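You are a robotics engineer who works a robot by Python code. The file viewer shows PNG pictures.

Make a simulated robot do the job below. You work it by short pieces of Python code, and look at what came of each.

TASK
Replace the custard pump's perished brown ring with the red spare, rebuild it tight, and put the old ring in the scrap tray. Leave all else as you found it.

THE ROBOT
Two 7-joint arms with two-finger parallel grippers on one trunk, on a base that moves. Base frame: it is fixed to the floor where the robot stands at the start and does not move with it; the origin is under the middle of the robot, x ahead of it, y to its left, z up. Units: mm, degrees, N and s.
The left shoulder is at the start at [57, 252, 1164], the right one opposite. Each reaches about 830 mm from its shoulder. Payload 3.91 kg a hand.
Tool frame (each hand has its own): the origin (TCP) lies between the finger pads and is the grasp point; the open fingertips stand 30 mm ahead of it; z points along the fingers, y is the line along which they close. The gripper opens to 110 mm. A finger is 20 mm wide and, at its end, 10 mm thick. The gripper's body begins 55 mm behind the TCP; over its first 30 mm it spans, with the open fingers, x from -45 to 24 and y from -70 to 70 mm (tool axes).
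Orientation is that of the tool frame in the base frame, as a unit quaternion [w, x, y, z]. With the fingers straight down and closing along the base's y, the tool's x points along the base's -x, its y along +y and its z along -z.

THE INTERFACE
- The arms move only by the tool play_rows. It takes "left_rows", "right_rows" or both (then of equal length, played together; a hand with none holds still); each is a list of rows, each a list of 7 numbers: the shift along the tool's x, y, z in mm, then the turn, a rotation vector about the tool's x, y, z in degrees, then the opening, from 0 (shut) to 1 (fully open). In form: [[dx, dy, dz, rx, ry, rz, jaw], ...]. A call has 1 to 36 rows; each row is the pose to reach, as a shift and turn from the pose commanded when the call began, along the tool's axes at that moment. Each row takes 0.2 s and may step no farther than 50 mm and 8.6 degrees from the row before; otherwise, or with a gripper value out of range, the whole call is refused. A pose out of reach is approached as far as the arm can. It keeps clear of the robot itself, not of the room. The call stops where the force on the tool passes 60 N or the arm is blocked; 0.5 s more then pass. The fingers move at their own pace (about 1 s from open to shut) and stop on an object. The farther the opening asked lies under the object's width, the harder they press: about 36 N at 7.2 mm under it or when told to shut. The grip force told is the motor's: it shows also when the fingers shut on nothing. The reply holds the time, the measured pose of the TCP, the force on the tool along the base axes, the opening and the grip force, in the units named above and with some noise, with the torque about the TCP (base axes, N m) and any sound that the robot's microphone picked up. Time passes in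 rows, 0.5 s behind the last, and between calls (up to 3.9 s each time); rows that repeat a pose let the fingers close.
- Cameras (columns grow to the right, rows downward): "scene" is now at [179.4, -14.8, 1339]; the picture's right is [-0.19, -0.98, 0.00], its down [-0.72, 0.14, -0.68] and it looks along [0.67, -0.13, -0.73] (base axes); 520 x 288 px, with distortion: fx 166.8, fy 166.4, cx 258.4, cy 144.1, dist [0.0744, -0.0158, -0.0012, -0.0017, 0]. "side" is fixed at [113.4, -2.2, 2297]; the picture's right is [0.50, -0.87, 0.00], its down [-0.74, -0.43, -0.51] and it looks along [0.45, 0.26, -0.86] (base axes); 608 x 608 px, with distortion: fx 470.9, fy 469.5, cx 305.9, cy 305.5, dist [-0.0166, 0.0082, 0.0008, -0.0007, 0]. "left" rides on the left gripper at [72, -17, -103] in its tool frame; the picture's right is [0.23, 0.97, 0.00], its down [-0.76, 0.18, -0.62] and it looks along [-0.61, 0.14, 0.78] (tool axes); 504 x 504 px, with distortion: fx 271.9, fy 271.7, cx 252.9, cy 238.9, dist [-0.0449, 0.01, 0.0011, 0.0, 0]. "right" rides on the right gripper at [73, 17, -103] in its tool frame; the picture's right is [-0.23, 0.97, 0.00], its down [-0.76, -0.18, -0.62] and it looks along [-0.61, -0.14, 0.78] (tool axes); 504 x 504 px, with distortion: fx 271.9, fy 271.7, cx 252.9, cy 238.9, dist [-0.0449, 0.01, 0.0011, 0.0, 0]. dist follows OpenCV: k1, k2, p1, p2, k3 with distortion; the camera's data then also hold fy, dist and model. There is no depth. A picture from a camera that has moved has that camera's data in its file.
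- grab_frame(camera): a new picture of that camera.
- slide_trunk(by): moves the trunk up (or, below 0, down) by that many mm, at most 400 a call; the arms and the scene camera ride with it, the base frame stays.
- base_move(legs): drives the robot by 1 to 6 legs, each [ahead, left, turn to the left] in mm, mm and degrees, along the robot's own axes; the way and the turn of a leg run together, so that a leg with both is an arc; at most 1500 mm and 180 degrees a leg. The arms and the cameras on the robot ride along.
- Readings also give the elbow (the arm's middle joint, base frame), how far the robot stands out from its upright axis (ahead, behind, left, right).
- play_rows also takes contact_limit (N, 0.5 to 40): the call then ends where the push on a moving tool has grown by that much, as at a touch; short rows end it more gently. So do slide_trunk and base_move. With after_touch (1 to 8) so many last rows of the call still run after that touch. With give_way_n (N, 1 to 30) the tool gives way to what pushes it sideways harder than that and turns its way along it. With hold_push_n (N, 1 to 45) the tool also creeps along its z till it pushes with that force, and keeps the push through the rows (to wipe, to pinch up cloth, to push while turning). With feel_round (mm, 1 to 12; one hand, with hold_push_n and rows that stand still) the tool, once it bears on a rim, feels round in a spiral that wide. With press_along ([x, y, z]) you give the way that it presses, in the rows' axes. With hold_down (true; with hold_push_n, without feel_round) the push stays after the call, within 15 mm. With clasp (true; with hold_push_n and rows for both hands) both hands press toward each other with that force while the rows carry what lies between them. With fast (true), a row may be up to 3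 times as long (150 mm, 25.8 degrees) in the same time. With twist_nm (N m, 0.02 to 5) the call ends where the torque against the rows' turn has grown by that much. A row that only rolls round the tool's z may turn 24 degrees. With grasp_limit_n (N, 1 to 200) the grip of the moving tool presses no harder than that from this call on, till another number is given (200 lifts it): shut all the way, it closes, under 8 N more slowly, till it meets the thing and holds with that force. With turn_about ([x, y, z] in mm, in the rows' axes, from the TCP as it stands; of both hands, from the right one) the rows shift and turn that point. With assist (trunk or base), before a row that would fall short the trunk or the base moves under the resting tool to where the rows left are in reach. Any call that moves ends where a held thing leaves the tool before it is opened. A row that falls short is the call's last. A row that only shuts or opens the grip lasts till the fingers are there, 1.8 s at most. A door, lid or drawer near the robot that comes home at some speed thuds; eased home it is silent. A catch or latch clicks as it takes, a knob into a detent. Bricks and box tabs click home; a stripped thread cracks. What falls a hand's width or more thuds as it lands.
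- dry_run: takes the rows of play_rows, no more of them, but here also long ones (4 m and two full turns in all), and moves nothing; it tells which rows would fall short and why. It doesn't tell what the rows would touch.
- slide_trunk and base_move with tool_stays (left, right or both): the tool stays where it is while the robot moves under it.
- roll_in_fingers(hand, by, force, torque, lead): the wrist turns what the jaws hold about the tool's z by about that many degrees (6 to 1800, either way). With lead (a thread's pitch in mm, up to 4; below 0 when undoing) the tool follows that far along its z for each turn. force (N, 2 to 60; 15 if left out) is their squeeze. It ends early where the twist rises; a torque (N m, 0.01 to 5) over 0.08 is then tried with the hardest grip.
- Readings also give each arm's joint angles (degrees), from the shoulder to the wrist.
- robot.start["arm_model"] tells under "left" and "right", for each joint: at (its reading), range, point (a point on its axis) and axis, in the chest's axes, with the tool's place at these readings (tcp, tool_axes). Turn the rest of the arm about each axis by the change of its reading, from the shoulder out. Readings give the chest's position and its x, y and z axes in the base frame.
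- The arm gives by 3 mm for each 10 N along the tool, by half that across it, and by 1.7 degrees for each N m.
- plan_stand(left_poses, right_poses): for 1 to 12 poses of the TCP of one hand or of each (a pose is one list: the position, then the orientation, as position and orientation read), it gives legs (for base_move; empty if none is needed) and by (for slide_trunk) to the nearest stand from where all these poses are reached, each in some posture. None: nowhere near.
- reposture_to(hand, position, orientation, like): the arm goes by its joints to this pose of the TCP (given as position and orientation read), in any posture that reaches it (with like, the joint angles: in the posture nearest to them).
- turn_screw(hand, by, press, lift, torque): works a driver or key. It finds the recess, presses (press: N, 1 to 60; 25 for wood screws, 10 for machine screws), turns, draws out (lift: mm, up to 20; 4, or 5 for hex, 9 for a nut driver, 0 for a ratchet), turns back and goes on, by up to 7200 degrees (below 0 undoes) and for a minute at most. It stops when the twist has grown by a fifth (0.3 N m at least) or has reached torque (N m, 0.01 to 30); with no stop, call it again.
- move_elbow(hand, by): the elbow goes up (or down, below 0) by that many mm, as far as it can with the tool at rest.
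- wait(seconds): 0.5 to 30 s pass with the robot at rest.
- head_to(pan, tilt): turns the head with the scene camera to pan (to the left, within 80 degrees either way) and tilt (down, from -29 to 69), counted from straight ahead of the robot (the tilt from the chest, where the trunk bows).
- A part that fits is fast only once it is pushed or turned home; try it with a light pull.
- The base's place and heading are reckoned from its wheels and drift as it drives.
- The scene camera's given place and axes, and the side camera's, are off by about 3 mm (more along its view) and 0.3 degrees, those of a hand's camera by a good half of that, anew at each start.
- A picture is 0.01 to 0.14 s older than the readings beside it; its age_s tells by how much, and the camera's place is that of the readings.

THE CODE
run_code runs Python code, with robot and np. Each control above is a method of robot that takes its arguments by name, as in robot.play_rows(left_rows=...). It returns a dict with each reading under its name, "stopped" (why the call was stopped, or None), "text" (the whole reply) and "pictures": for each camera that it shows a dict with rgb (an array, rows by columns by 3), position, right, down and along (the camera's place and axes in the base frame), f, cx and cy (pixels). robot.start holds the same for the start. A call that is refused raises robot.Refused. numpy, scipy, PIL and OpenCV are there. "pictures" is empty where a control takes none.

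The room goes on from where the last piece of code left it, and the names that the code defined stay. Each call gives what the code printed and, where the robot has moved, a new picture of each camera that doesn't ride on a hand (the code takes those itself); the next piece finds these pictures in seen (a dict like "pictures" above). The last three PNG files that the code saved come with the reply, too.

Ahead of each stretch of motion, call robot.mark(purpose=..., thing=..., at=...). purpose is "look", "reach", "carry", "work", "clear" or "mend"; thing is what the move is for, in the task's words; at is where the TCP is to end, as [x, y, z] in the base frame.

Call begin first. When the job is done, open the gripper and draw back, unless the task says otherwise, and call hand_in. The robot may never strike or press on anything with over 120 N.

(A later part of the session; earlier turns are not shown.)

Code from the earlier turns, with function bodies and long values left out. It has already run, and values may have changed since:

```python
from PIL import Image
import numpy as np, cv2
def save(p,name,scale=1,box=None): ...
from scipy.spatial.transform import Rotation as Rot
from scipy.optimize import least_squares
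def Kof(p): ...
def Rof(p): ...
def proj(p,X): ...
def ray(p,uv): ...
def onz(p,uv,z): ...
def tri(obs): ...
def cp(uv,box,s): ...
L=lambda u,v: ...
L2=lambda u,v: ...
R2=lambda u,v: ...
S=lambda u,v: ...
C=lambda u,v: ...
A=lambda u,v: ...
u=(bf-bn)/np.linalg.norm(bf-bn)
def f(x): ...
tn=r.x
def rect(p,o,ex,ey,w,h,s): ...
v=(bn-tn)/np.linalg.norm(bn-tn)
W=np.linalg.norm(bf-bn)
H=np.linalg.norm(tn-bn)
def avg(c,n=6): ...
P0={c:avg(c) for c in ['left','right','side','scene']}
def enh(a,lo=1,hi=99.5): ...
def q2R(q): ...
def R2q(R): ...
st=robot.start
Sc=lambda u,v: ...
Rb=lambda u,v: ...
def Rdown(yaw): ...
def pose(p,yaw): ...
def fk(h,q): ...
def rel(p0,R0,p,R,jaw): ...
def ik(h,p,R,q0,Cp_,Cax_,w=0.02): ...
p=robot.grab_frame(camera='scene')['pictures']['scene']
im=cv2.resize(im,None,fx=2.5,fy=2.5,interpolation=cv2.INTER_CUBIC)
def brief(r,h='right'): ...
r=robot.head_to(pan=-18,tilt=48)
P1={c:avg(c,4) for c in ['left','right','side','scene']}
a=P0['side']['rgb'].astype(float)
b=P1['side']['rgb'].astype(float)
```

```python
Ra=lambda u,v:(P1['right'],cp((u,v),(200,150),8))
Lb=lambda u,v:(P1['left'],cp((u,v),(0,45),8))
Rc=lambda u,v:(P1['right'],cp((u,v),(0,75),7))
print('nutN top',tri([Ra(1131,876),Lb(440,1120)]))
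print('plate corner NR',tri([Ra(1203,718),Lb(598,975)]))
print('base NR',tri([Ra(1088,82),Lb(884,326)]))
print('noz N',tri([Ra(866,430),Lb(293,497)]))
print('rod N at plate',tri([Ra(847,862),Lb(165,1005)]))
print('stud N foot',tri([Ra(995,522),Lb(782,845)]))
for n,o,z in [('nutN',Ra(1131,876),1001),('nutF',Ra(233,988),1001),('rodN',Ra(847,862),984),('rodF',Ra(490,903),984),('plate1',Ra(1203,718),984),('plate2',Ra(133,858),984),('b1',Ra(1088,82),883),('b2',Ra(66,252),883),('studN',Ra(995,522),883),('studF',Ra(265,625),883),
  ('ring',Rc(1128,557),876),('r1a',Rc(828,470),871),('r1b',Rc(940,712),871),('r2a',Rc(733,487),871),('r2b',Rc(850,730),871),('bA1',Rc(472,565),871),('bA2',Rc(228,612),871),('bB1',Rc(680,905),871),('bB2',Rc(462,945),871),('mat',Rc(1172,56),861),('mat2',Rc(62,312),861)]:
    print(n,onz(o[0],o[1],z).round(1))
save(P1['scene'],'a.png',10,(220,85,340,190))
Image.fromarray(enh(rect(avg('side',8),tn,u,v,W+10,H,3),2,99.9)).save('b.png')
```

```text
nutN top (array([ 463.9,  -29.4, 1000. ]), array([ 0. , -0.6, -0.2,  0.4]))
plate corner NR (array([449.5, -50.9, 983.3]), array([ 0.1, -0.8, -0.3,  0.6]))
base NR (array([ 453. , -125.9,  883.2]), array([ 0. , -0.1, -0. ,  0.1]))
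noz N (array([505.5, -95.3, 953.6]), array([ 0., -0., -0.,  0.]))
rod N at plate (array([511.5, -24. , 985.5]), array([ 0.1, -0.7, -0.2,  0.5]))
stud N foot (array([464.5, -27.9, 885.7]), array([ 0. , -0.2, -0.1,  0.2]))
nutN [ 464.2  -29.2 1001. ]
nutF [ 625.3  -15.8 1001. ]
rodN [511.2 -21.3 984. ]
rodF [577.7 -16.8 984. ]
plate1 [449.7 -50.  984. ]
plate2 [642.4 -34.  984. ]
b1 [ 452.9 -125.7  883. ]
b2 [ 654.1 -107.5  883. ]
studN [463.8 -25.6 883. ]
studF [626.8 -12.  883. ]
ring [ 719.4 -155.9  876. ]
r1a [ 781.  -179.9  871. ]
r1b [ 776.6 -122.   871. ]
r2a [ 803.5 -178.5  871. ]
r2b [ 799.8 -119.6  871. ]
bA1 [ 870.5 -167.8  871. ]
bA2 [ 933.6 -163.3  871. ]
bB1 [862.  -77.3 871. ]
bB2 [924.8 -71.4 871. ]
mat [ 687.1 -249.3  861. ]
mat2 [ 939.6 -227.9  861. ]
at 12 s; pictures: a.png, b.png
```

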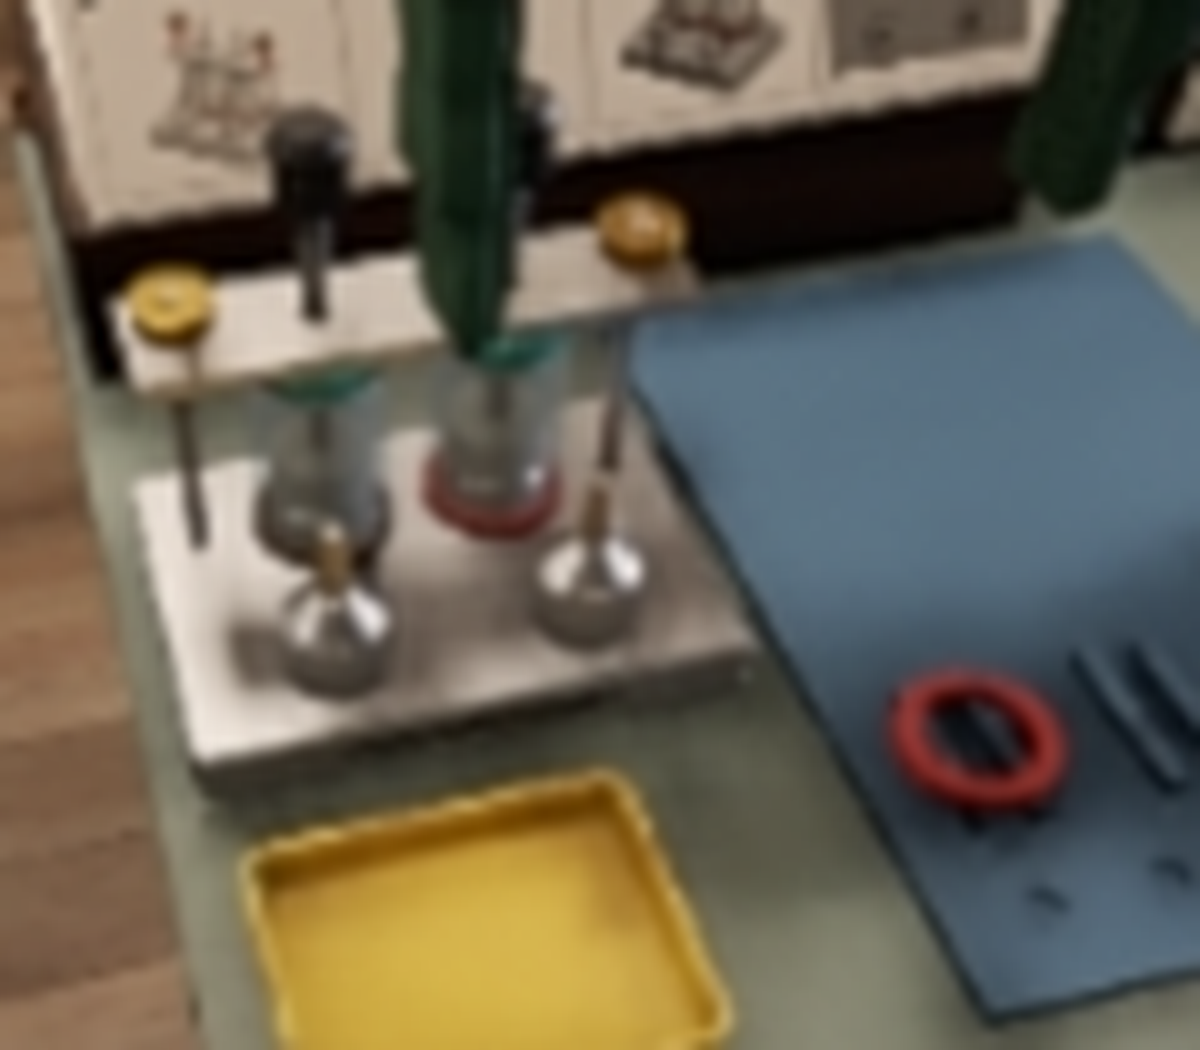

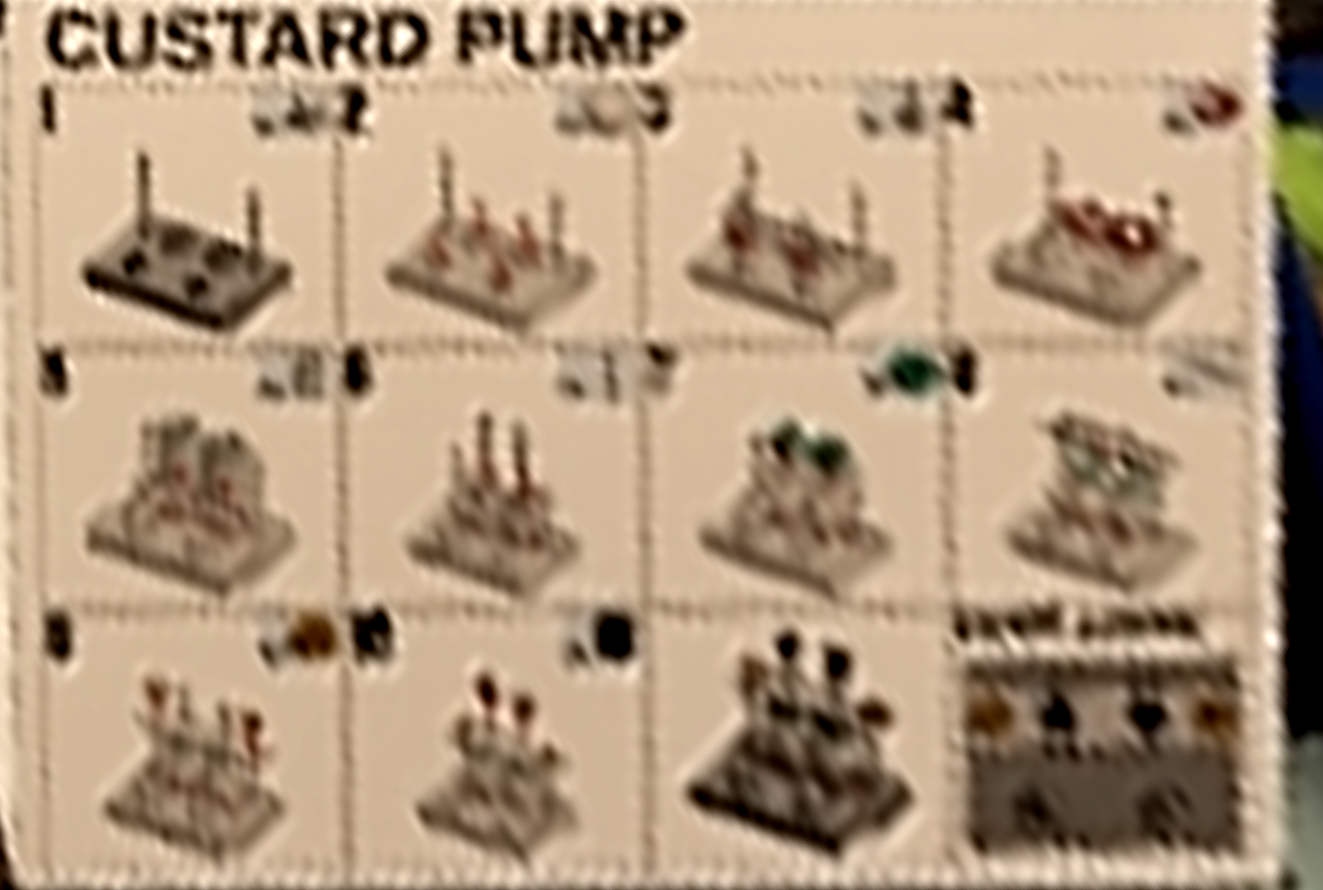

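```python
def look(h='right',n=6):
    rs=[robot.grab_frame(camera=h) for i in range(n)]
    ps=[r['pictures'][h] for r in rs]
    p=dict(ps[-1]); p['rgb']=np.mean([np.asarray(q['rgb'],float) for q in ps],0).round().astype('uint8')
    for k in ['position','right','down','along']: p[k]=np.mean([q[k] for q in ps],0)
    p['tp']=np.mean([r[h+'_position'] for r in rs],0)
    p['tR']=Rot.from_matrix([q2R(r[h+'_orientation']) for r in rs]).mean().as_matrix()
    p['F']=np.mean([r[h+'_contact_force'] for r in rs],0);p['T']=np.mean([r[h+'_torque'] for r in rs],0)
    p['w']=np.mean([r[h+'_grip_width'] for r in rs]);p['sd']=np.std([r[h+'_position'] for r in rs],0)
    p['q']=rs[-1][h+'_joint angles']
    return p
def yawof(R): return np.degrees(np.arctan2(-R[1,0],-R[0,0]))
def show(p): print('TCP',p['tp'].round(1),'yaw %.2f'%yawof(p['tR']),'z-axis',p['tR'][:,2].round(4),'F',p['F'].round(1),'T',p['T'].round(3),'w %.1f'%p['w'],'cmd',CMD['p'].round(1),'%.1f'%yawof(CMD['R']))
CMD={}
def sync(p=None,n=10):
    p=p or look(n=n); CMD['p']=p['tp'].copy();CMD['R']=p['tR'].copy(); return p
def asR(y): return Rdown(y) if np.isscalar(y) else np.asarray(y)
def path(wps,v=220,w=41,rad=35,acc=3):
    # wps: (pos, yaw or R, opening mm); rounded corners, eased ends
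    Ps=[CMD['p']]+[np.array(x[0],float) for x in wps]; Rs=[CMD['R']]+[asR(x[1]) for x in wps]; Js=[CMD['j']]+[x[2] for x in wps]
    n=len(wps); Ls=[np.linalg.norm(Ps[i+1]-Ps[i]) for i in range(n)]
    def at(s):
        i=min(int(s),n-1);f=s-i
        rv=Rot.from_matrix(Rs[i].T@Rs[i+1]).as_rotvec()
        return Ps[i]+f*(Ps[i+1]-Ps[i]),Rs[i]@Rot.from_rotvec(rv*f).as_matrix(),Js[i]+f*(Js[i+1]-Js[i])
    ss=np.linspace(0,n,n*100+1);D=[list(at(s)) for s in ss]
    for i in range(1,n):
        if min(Ls[i-1],Ls[i])<1e-3: continue
        r_=min(rad,Ls[i-1]*.45,Ls[i]*.45);a=i-r_/Ls[i-1];b=i+r_/Ls[i];A_=at(a)[0];B_=at(b)[0]
        for k,s in enumerate(ss):
            if a<s<b:
                t=.5*(s-a)/(i-a) if s<i else .5+.5*(s-i)/(b-i)
                D[k][0]=(1-t)**2*A_+2*t*(1-t)*Ps[i]+t*t*B_
    c=[0]
    for k in range(1,len(D)):
        c.append(c[-1]+max(np.linalg.norm(D[k][0]-D[k-1][0])/v,np.degrees(Rot.from_matrix(D[k-1][1].T@D[k][1]).magnitude())/w,1e-6))
    c=np.array(c);N=1
    while True:
        sp=np.array([min(1,(k+1)/acc,(N-k)/acc) for k in range(N)])
        if sp.sum()*.2>=c[-1]: break
        N+=1
    tt=np.cumsum(sp)/sp.sum()*c[-1];out=[]
    for t in tt:
        x=np.interp(t,c,np.arange(len(c)));k=min(int(x),len(c)-2);f=x-k
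        out.append((D[k][0]*(1-f)+D[k+1][0]*f,D[k][1]@Rot.from_rotvec(f*Rot.from_matrix(D[k][1].T@D[k+1][1]).as_rotvec()).as_matrix(),D[k][2]*(1-f)+D[k+1][2]*f))
    return out
def rows_of(seq): return [[float(x) for x in rel(CMD['p'],CMD['R'],p,asR(R),min(1,max(0,j/110)))] for p,R,j in seq]
def play(seq,dry=False,**kw):
    rows=rows_of(seq)
    if dry: print(len(rows),robot.dry_run(right_rows=rows)['text']);return
    r=robot.play_rows(right_rows=rows,**kw)
    CMD['p']=np.array(seq[-1][0],float);CMD['R']=asR(seq[-1][1]);CMD['j']=seq[-1][2]
    brief(r);return r
def go(wps,v=220,w=41,rad=35,acc=3,**kw): return play(path(wps,v,w,rad,acc),**kw)
p=sync();CMD['j']=110;show(p);print(p['sd'])
YAW=4.8;ax=np.array([np.cos(np.radians(YAW)),np.sin(np.radians(YAW)),0]);ay=np.array([-ax[1],ax[0],0]);Z=np.array([0,0,1.])
wp=[([511.8,-24,1112],YAW+90,50)]
go(wp,dry=True)
robot.mark(purpose="reach",thing="left black knob",at=[511.8,-24,1112])
go(wp)
V={};V['k1']=look();show(V['k1']);V['k1L']=look('left')
save(V['k1'],'r.png',3,(60,0,460,300));save(V['k1L'],'l.png',2)
```

```text
Traceback (most recent call last):
  File "code14", line 56, in <module>
    p=sync();CMD['j']=110;show(p);print(p['sd'])
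  File "code14", line 17, in sync
    p=p or look(n=n); CMD['p']=p['tp'].copy();CMD['R']=p['tR'].copy(); return p
           ~~~~^^^^^
  File "code14", line 7, in look
    p['tp']=np.mean([r[h+'_position'] for r in rs],0)
                     ~^^^^^^^^^^^^^^^
KeyError: 'right_position'
at 12 s; pictures: none, as the robot has not moved
```

```python
g=robot.grab_frame(camera='right');print(g.keys(),g['text'])
print(np.array([robot.grab_frame(camera='right')['pictures']['right']['position'] for i in range(5)]))
print(np.array([robot.grab_frame(camera='right')['pictures']['right']['right'] for i in range(5)]))
d=robot.dry_run(right_rows=[[0,0,0,0,0,0,1]]);print(d)
print(r['right_position'],r['right_orientation'])
for PP,s in [(P0,st),(P1,r)]:
  for h in ['left','right']:
    R_=q2R(s[h+'_orientation']);print(h,R_.T@(PP[h]['position']-s[h+'_position']),(Rof(PP[h])@R_).round(4).tolist())
```

```text
dict_keys(['stopped', 'text', 'taken', 'pictures']) taken
[[ 564.4 -298.1 1281.1]
 [ 564.4 -298.1 1281.1]
 [ 564.4 -298.1 1281.1]
 [ 564.4 -298.1 1281.1]
 [ 564.4 -298.1 1281.1]]
[[-9.96e-01  8.91e-02 -1.00e-04]
 [-9.96e-01  8.91e-02 -1.00e-04]
 [-9.96e-01  8.91e-02 -1.00e-04]
 [-9.96e-01  8.91e-02 -1.00e-04]
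 [-9.96e-01  8.91e-02 -1.00e-04]]
{'stopped': None, 'text': 'every row is in reach', 'every row is in reach': '', 'pictures': {}}
[569.8, -223.6, 1177.6] [0.0, 0.754, -0.656, 0.0]
left [  71.98195934  -17.31804066 -104.62032784] [[0.2282, 0.9736, -0.0037], [-0.764, 0.1767, -0.6205], [-0.6035, 0.1444, 0.7842]]
right [  74.56725083   16.44916725 -103.2       ] [[-0.2292, 0.9734, 0.0011], [-0.7609, -0.1785, -0.6238], [-0.607, -0.1438, 0.7816]]
left [  70.8389577   -17.92055936 -104.36606548] [[0.2286, 0.9735, -0.0017], [-0.7619, 0.1778, -0.6228], [-0.606, 0.1436, 0.7824]]
right [  73.03665007   15.65432036 -103.5       ] [[-0.226, 0.9741, 0.0001], [-0.7625, -0.1769, -0.6224], [-0.6062, -0.1407, 0.7827]]
at 12 s; pictures: scene, side
```

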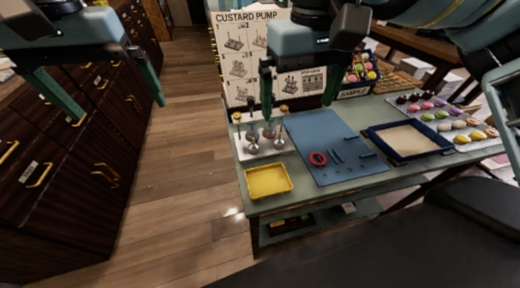

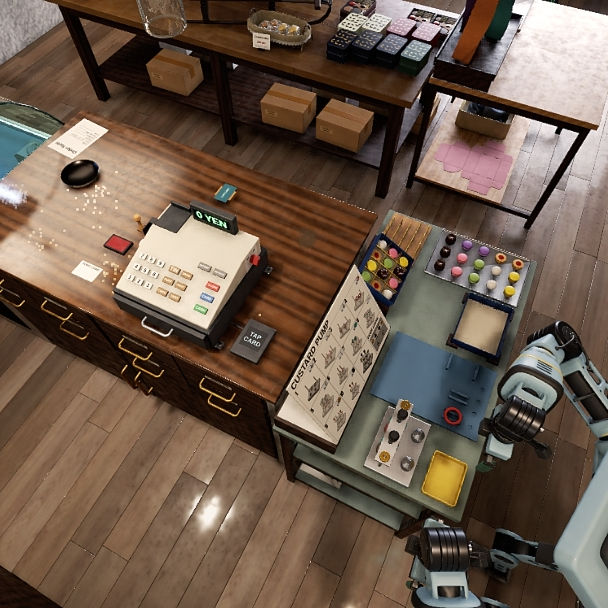

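```python
Dn=np.diag([-1.,1,-1])
MR={'right':Rof(P0['right'])@Dn,'left':Rof(P0['left'])@Dn}   # rows: camera axes in tool frame
MP={'right':np.array([73.4,16.6,-103.3]),'left':np.array([72.,-17.3,-103.8])}
def look(h='right',n=4):
    p=avg(h,n); p['tR']=Rof(p).T@MR[h]; p['tp']=p['position']-p['tR']@MP[h]; return p
def show(p): print('cam-TCP',p['tp'].round(1),'yaw %.2f'%yawof(p['tR']),'z-axis',p['tR'][:,2].round(4),'cmd',CMD['p'].round(1),'%.1f'%yawof(CMD['R']))
CMD.update(p=np.array([570.2,-223.6,1177.8]),R=Rdown(98.0),j=110)
show(look())
YAW=4.8;ax=np.array([np.cos(np.radians(YAW)),np.sin(np.radians(YAW)),0]);ay=np.array([-ax[1],ax[0],0]);Z=np.array([0,0,1.])
wp=[([511.8,-24,1105],YAW+90,50)]
go(wp,dry=True)
robot.mark(purpose="reach",thing="left black knob",at=[511.8,-24,1105])
go(wp)
V={};V['k1']=look();show(V['k1']);V['k1L']=look('left')
save(V['k1'],'r.png',3,(40,0,460,300));save(V['k1L'],'l.png',2)
```

```text
cam-TCP [ 570.5 -223.3 1177.7] yaw 98.02 z-axis [-0.0012 -0.0018 -1.    ] cmd [ 570.2 -223.6 1177.8] 98.0
8 every row is in reach
t 13.7 stop: None | p [510.3, -23.1, 1102.7] F [-0.4, 0.7, -0.3] T [-0.01, 0.0, -0.01] w 49.8 g 0.0 q [125.7, 19.0, -88.2, 64.1, -82.3, 100.1, -131.1]
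   > right joints allow a turn about the tool's z of: [310.0, -40.0]
cam-TCP [ 510.   -23.3 1102.6] yaw 95.06 z-axis [ 0.0021  0.001  -1.    ] cmd [ 511.8  -24.  1105. ] 94.8
at 14 s; pictures: scene, side, r.png, l.png
```

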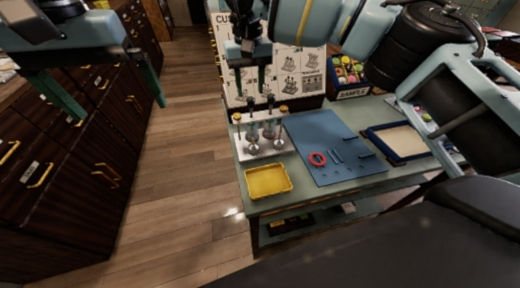

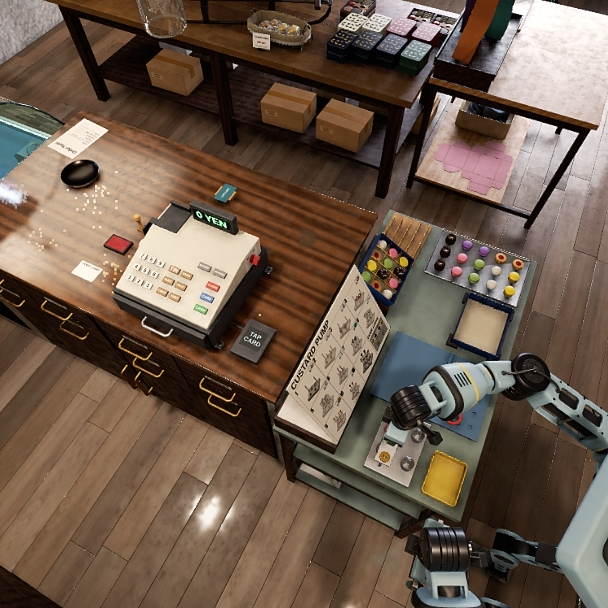

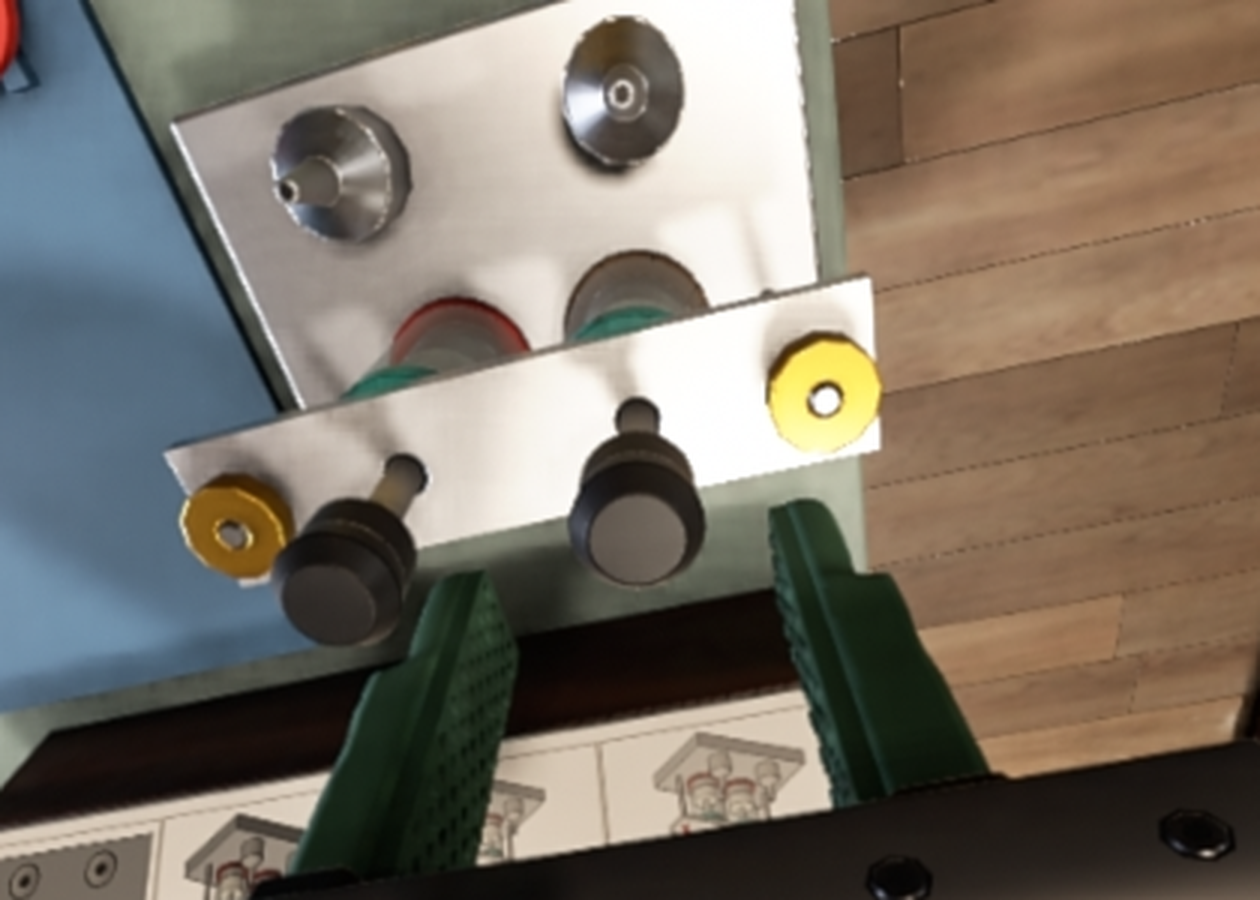

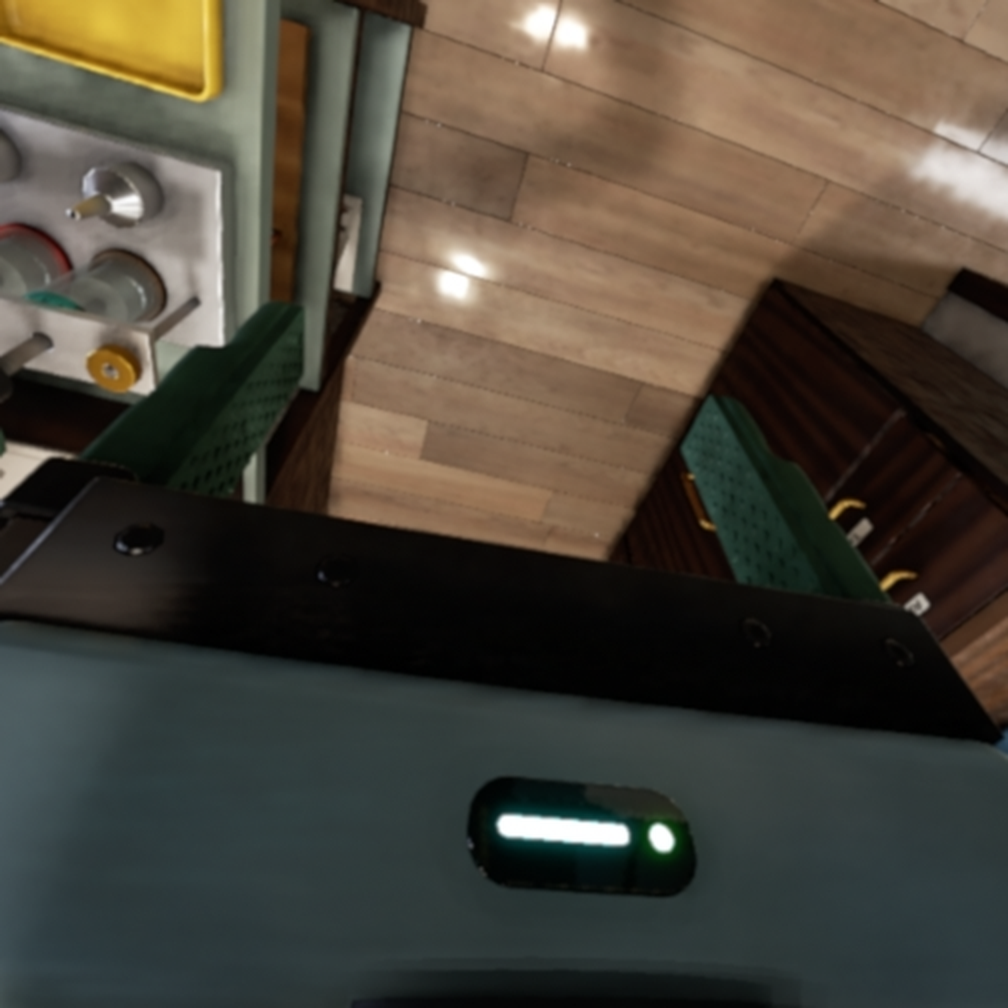

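```python
K1=lambda u,v:(V['k1'],cp((u,v),(40,0),3))
print('nutN',tri([Ra(1131,876),Lb(440,1120),K1(825,398)]),tri([Ra(1131,876),K1(825,398)]))
print('nutF',tri([Ra(233,988),K1(233,534)]))
print('plateNR',tri([Ra(1203,718),Lb(598,975),K1(872,278)]))
print('plateFR',tri([Ra(133,858),K1(165,453)]))
print('nozN',tri([Ra(866,430),Lb(293,497),K1(621,94)]))
print('nozF',tri([Ra(358,507),K1(288,189)]))
print('baseFR',tri([Ra(66,252),K1(171,124)]))
print('rodN',tri([Ra(847,862),Lb(165,1005),K1(637,420)]))
print('rodF',tri([Ra(490,903),K1(405,476)]))
print('plateNL',onz(*K1(880,449),984))
for z in [1050,1055,1060]: print(z,onz(*K1(638,540),z).round(1),onz(*K1(328,603),z).round(1))
def circ(c,r,n=72):
    a=np.linspace(0,2*np.pi,n,endpoint=False);return np.array(c,float)+np.stack([r*np.cos(a),r*np.sin(a),0*a],1)
def overlay(p,box,s,items,name,gam=1):
    a=np.asarray(p['rgb']).astype(float)
    if gam!=1: a=255*(a/255)**gam
    im=np.array(Image.fromarray(a.astype('uint8')).crop(box).resize(((box[2]-box[0])*s,(box[3]-box[1])*s),Image.BICUBIC))
    cols=[(0,255,0),(0,255,255),(255,0,255),(255,60,60),(60,120,255),(255,255,0)]
    for i,X in enumerate(items):
        for uv in proj(p,X):
            q=((uv-np.array(box[:2])+.5)*s-.5)
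            if np.all(np.abs(q)<5000): cv2.circle(im,(int(round(q[0])),int(round(q[1]))),1,cols[i%6],-1)
    Image.fromarray(im).save(name)
overlay(V['k1'],(215,80,345,210),9,[],'a.png',.55)
overlay(V['k1'],(85,135,195,225),10,[],'b.png',.55)
overlay(P0['left'],(45,45,135,165),10,[],'c.png',.55)
```

```text
nutN (array([ 463.9,  -29.3, 1000.1]), array([ 0.1, -0.5, -0.1,  0.5, -0.1, -0.1])) (array([ 464.1,  -29.6, 1001.3]), array([ 0.2, -0.1, -0.1,  0. ]))
nutF (array([ 625.3,  -15.8, 1001.1]), array([-0.,  0.,  0., -0.]))
plateNR (array([449.3, -51.7, 984. ]), array([ 0.4, -0.9, -0.4,  0.4, -0.1,  0.2]))
plateFR (array([642. , -36.3, 987.1]), array([-0.2,  0.2,  0.1, -0.1]))
nozN (array([505.2, -96.3, 954.6]), array([ 0.4, -0.3, -0.3, -0.6,  0.2,  0.4]))
nozF (array([594.9, -89.5, 956.8]), array([ 0.3, -0.2, -0.1,  0.1]))
baseFR (array([ 652.1, -110.5,  887.9]), array([ 0.5, -0.4, -0.3,  0.3]))
rodN (array([511.3, -25.1, 986. ]), array([ 0.3, -1. , -0.5, -0. ,  0.2,  0.5]))
rodF (array([577.7, -19.8, 987.3]), array([-0.1,  0.1,  0. , -0. ]))
plateNL [445.89175244  -7.77291162 984.        ]
1050 [ 511.4  -21.8 1050. ] [ 581.5  -16.5 1050. ]
1055 [ 511.   -24.2 1055. ] [ 578.9  -19.1 1055. ]
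1060 [ 510.6  -26.6 1060. ] [ 576.3  -21.7 1060. ]
at 14 s; pictures: a.png, b.png, c.png
```

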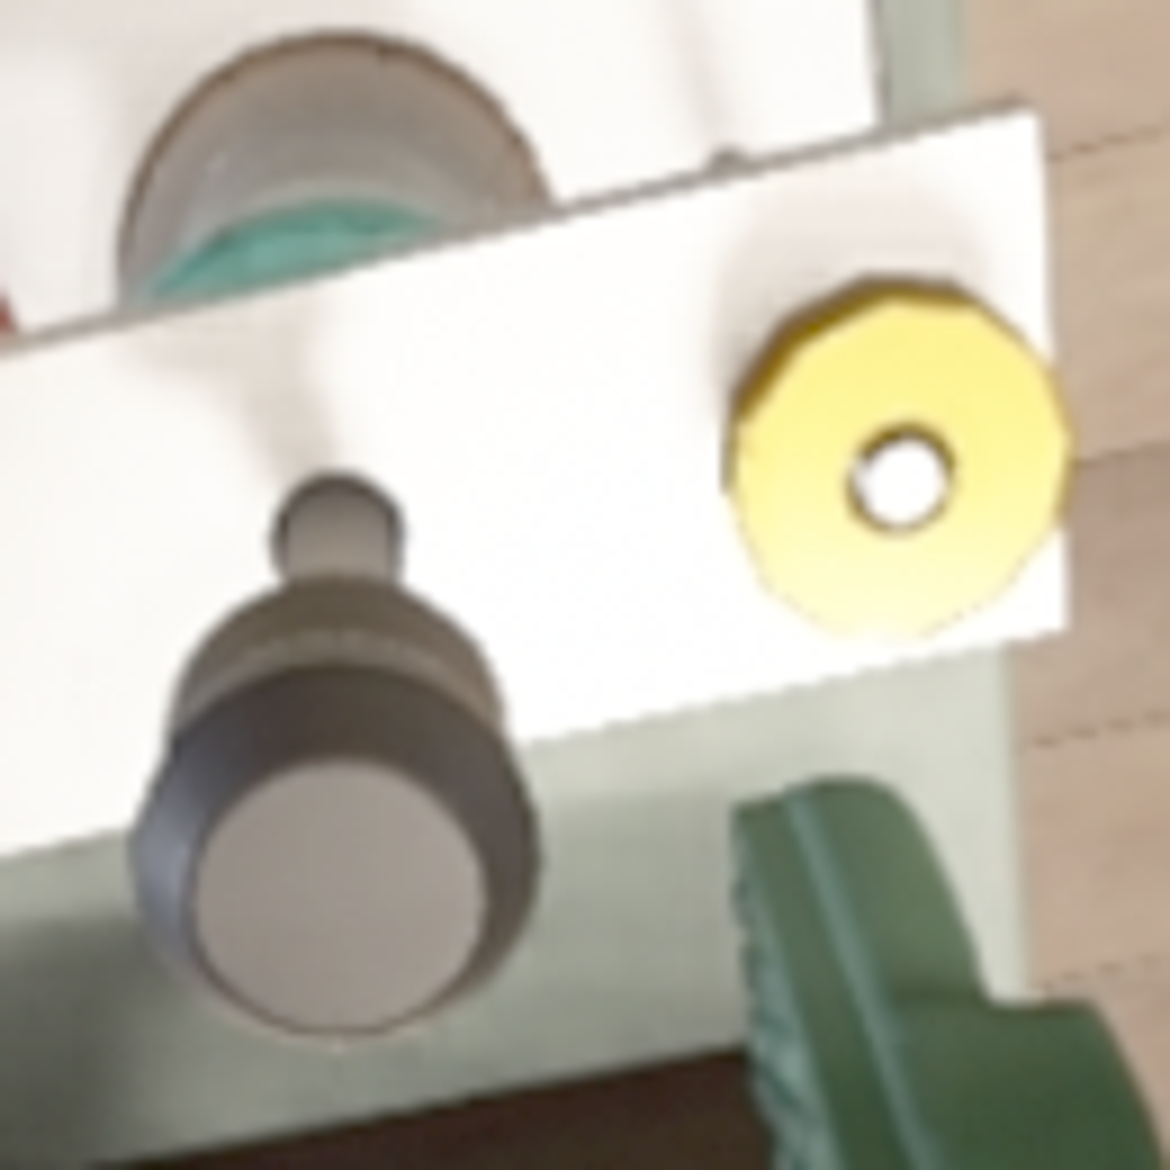

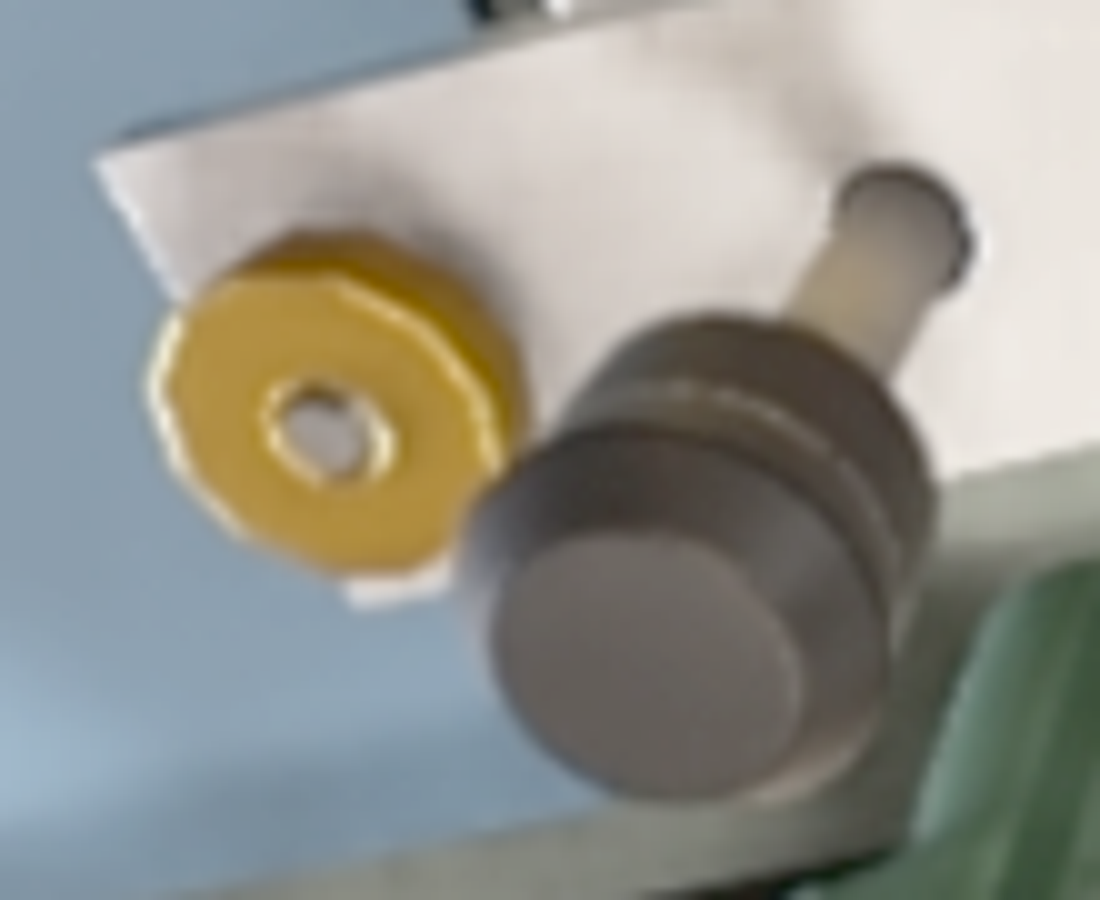

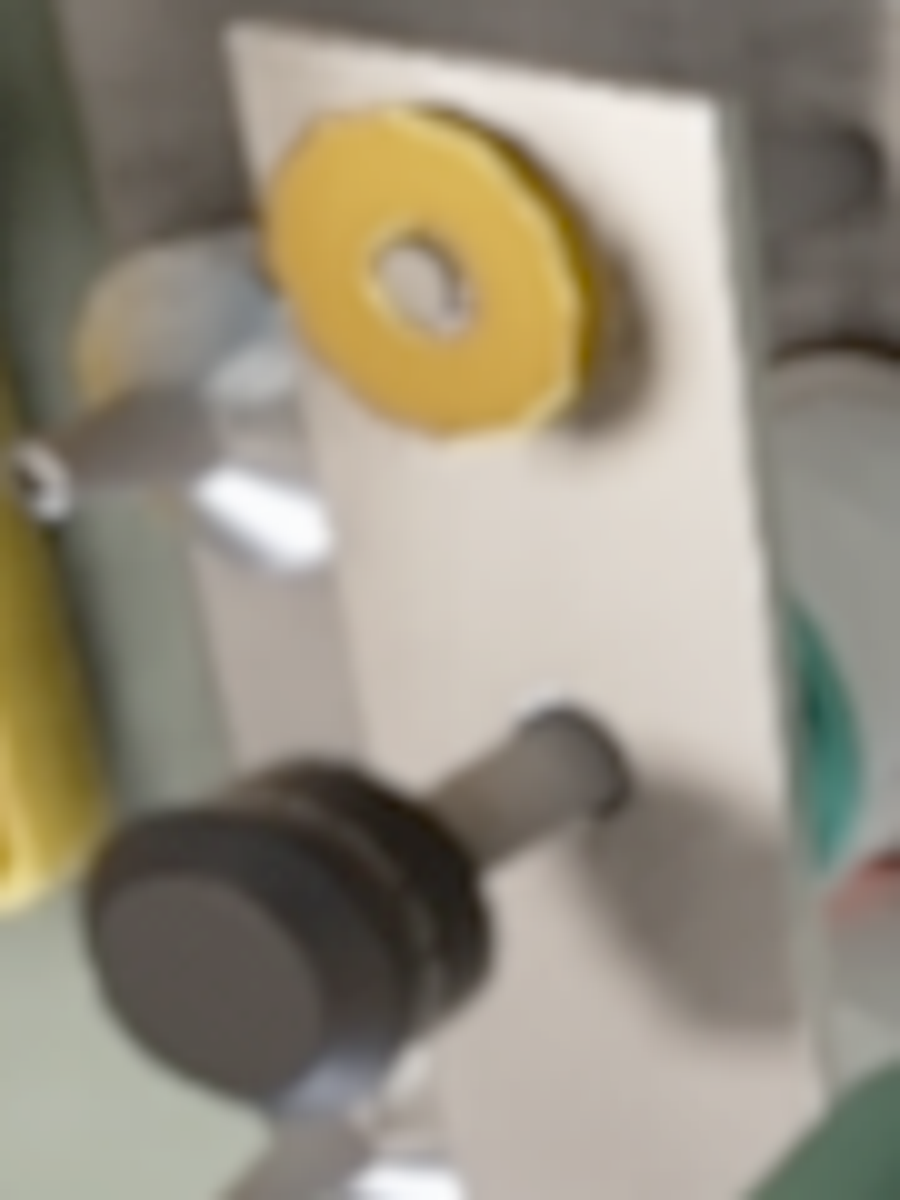

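```python
def fitrz(p,c,pts,z0,r0=12):
    def f(x):
        return [np.linalg.norm(onz(p,uv,x[1])[:2]-c[:2])-x[0] for uv in pts]
    r=least_squares(f,[r0,z0]);return r.x.round(1),np.round(r.fun,2)
def fitc(p,pts,z):
    X=np.array([onz(p,uv,z)[:2] for uv in pts])
    r=least_squares(lambda x:np.linalg.norm(X-x[:2],axis=1)-x[2],list(X.mean(0))+[10]);return r.x.round(2),np.round(np.abs(r.fun).max(),2)
a9=lambda L_:[cp(uv,(215,80),9) for uv in L_]
c=np.array([511.1,-25.2])
print('top',fitrz(V['k1'],c,a9([(338,760),(338,1035),(192,905),(486,900)]),1055))
print('wide',fitrz(V['k1'],c,a9([(338,665),(133,860),(541,860)]),1050))
print('low ring',fitrz(V['k1'],c,a9([(338,645),(240,670),(440,675)]),1040))
print('bottom',fitrz(V['k1'],c,a9([(338,575),(172,715),(502,715)]),1030))
print('hole',fitc(V['k1'],a9([(338,473),(273,535),(405,535)]),986))
print('nut',fitc(V['k1'],a9([(738,450),(880,290),(1070,440),(960,622),(770,600),(1040,345)]),1001))
print('nut hole',fitc(V['k1'],a9([(848,478),(903,425),(955,478),(900,535)]),1001))
print('nut bottom',fitrz(V['k1'],np.array([464,-29.4]),a9([(724,450),(790,320),(870,275),(960,285)]),993))
overlay(V['k1'],(215,80,345,210),9,[circ([511.1,-25.2,1057],10),circ([511.1,-25.2,1050],14.5),circ([511.1,-25.2,1028],13.5)],'a.png',.55)
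```

```text
top (array([   9.9, 1057.2]), array([ 0.11,  0.13, -0.3 ,  0.06]))
wide (array([  13.9, 1051.2]), array([-0.  , -0.02,  0.02]))
low ring (array([  13., 1045.]), array([-0.  ,  0.03, -0.03]))
bottom (array([  12.5, 1030. ]), array([ 0.  ,  0.09, -0.09]))
hole (array([511.22, -25.56,   5.91]), np.float64(0.0))
nut (array([464.02, -29.76,  14.13]), np.float64(0.53))
nut hole (array([463.93, -29.06,   4.46]), np.float64(0.04))
nut bottom (array([ 13.6, 992.1]), array([-0.18, -0.2 ,  0.25,  0.14]))
at 14 s; pictures: a.png
```

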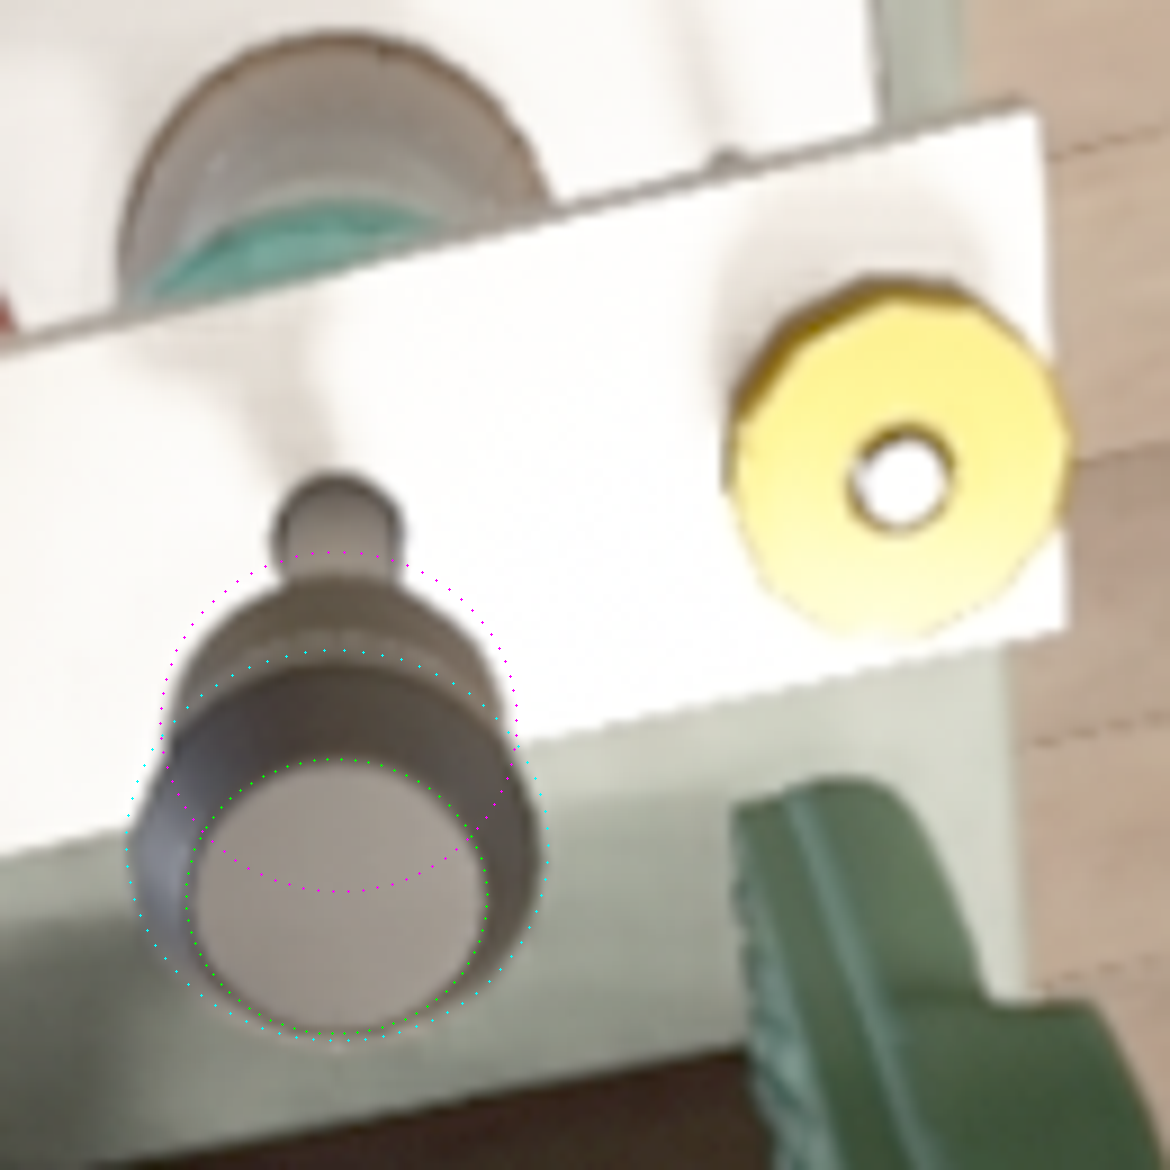

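```python
def sync(p=None,r=None):
    p=p or look(n=1); CMD['p']=p['tp'].copy();CMD['R']=p['tR'].copy()
    if r is not None: CMD['p']=(2*CMD['p']+np.array(r['right_position']))/3
    return p
CMD['p']=np.array([510.1,-23.2,1102.6]);CMD['R']=Rdown(95.0)
KN=np.array([511.1,-25.2]);KF=np.array([578.9,-19.6])
robot.mark(purpose="reach",thing="left black knob",at=[511.1,-25.2,1064])
seq=path([([*KN,1064],YAW+90,38)],v=120)
seq+=[(seq[-1][0],seq[-1][1],0)]
r=play(seq)
V['k2']=look();show(V['k2'])
save(V['k2'],'r.png',3,(40,0,460,300))
```

```text
t 15.8 stop: None | p [513.3, -26.8, 1064.8] F [-1.6, 0.3, 2.2] T [-0.01, 0.03, -0.03] w 25.9 g 36.1 q [124.4, 21.0, -91.2, 68.5, -82.1, 95.9, -128.7]
   > right joints allow a turn about the tool's z of: [300.0, -40.0]
cam-TCP [ 510.7  -26.3 1065. ] yaw 94.51 z-axis [ 0.0012  0.0018 -1.    ] cmd [ 511.1  -25.2 1064. ] 94.8
at 16 s; pictures: scene, side, r.png
```

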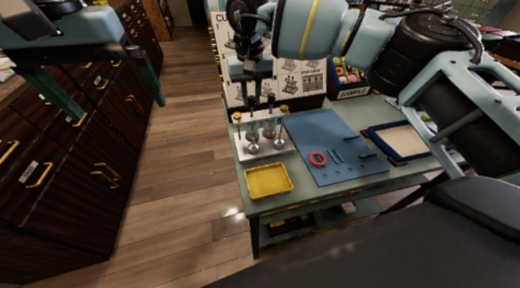

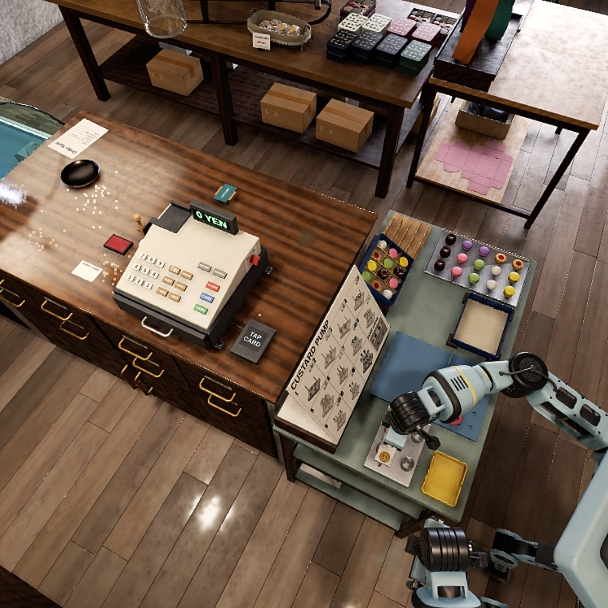

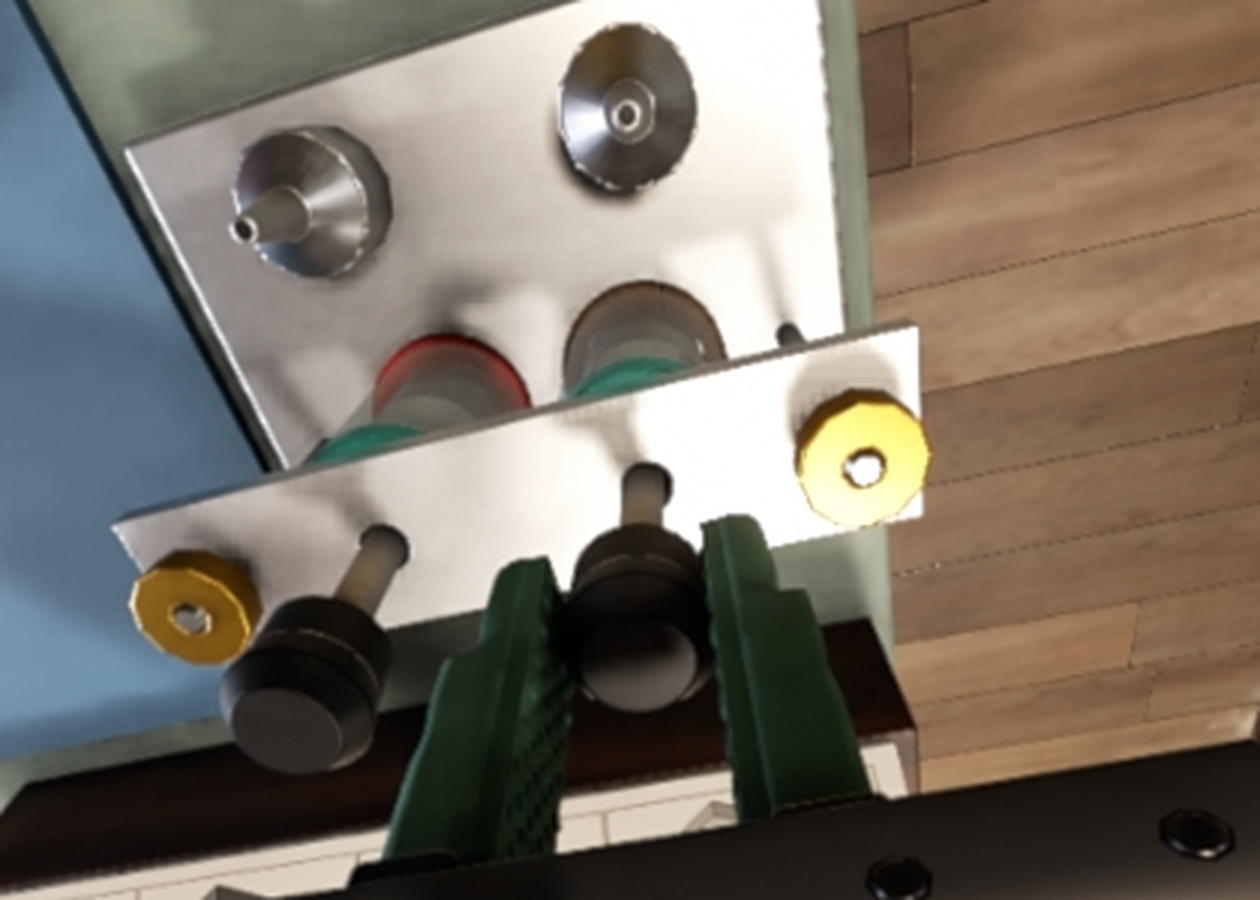

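```python
LOG=[]
def line(dz,n,j=None):
    p0=CMD['p'].copy();return [(p0+np.array([0,0,dz*(i+1)/n]),CMD['R'],CMD['j'] if j is None else j) for i in range(n)]
GP={'knobN':(CMD['p'].copy(),CMD['R'].copy())}
robot.mark(purpose="work",thing="left black knob",at=[511.1,-25.2,1104])
r=play(line(40,8),contact_limit=15)
V['k3']=look();show(V['k3'])
save(V['k3'],'r.png',3,(40,0,460,300));p=avg('scene');save(p,'c.png',10,(220,60,320,170))
```

```text
t 18.0 stop: None | p [514.4, -26.4, 1105.9] F [0.5, 0.6, -0.9] T [-0.01, 0.0, -0.04] w 25.9 g 36.8 q [127.5, 20.0, -89.6, 65.3, -80.4, 99.8, -130.3]
   > right joints allow a turn about the tool's z of: [320.0, -40.0]
   > heard: pop
cam-TCP [ 512.8  -26.2 1105.5] yaw 94.68 z-axis [ 0.     -0.0037 -1.    ] cmd [ 511.1  -25.2 1104. ] 94.8
at 18 s; pictures: scene, side, r.png, c.png
```

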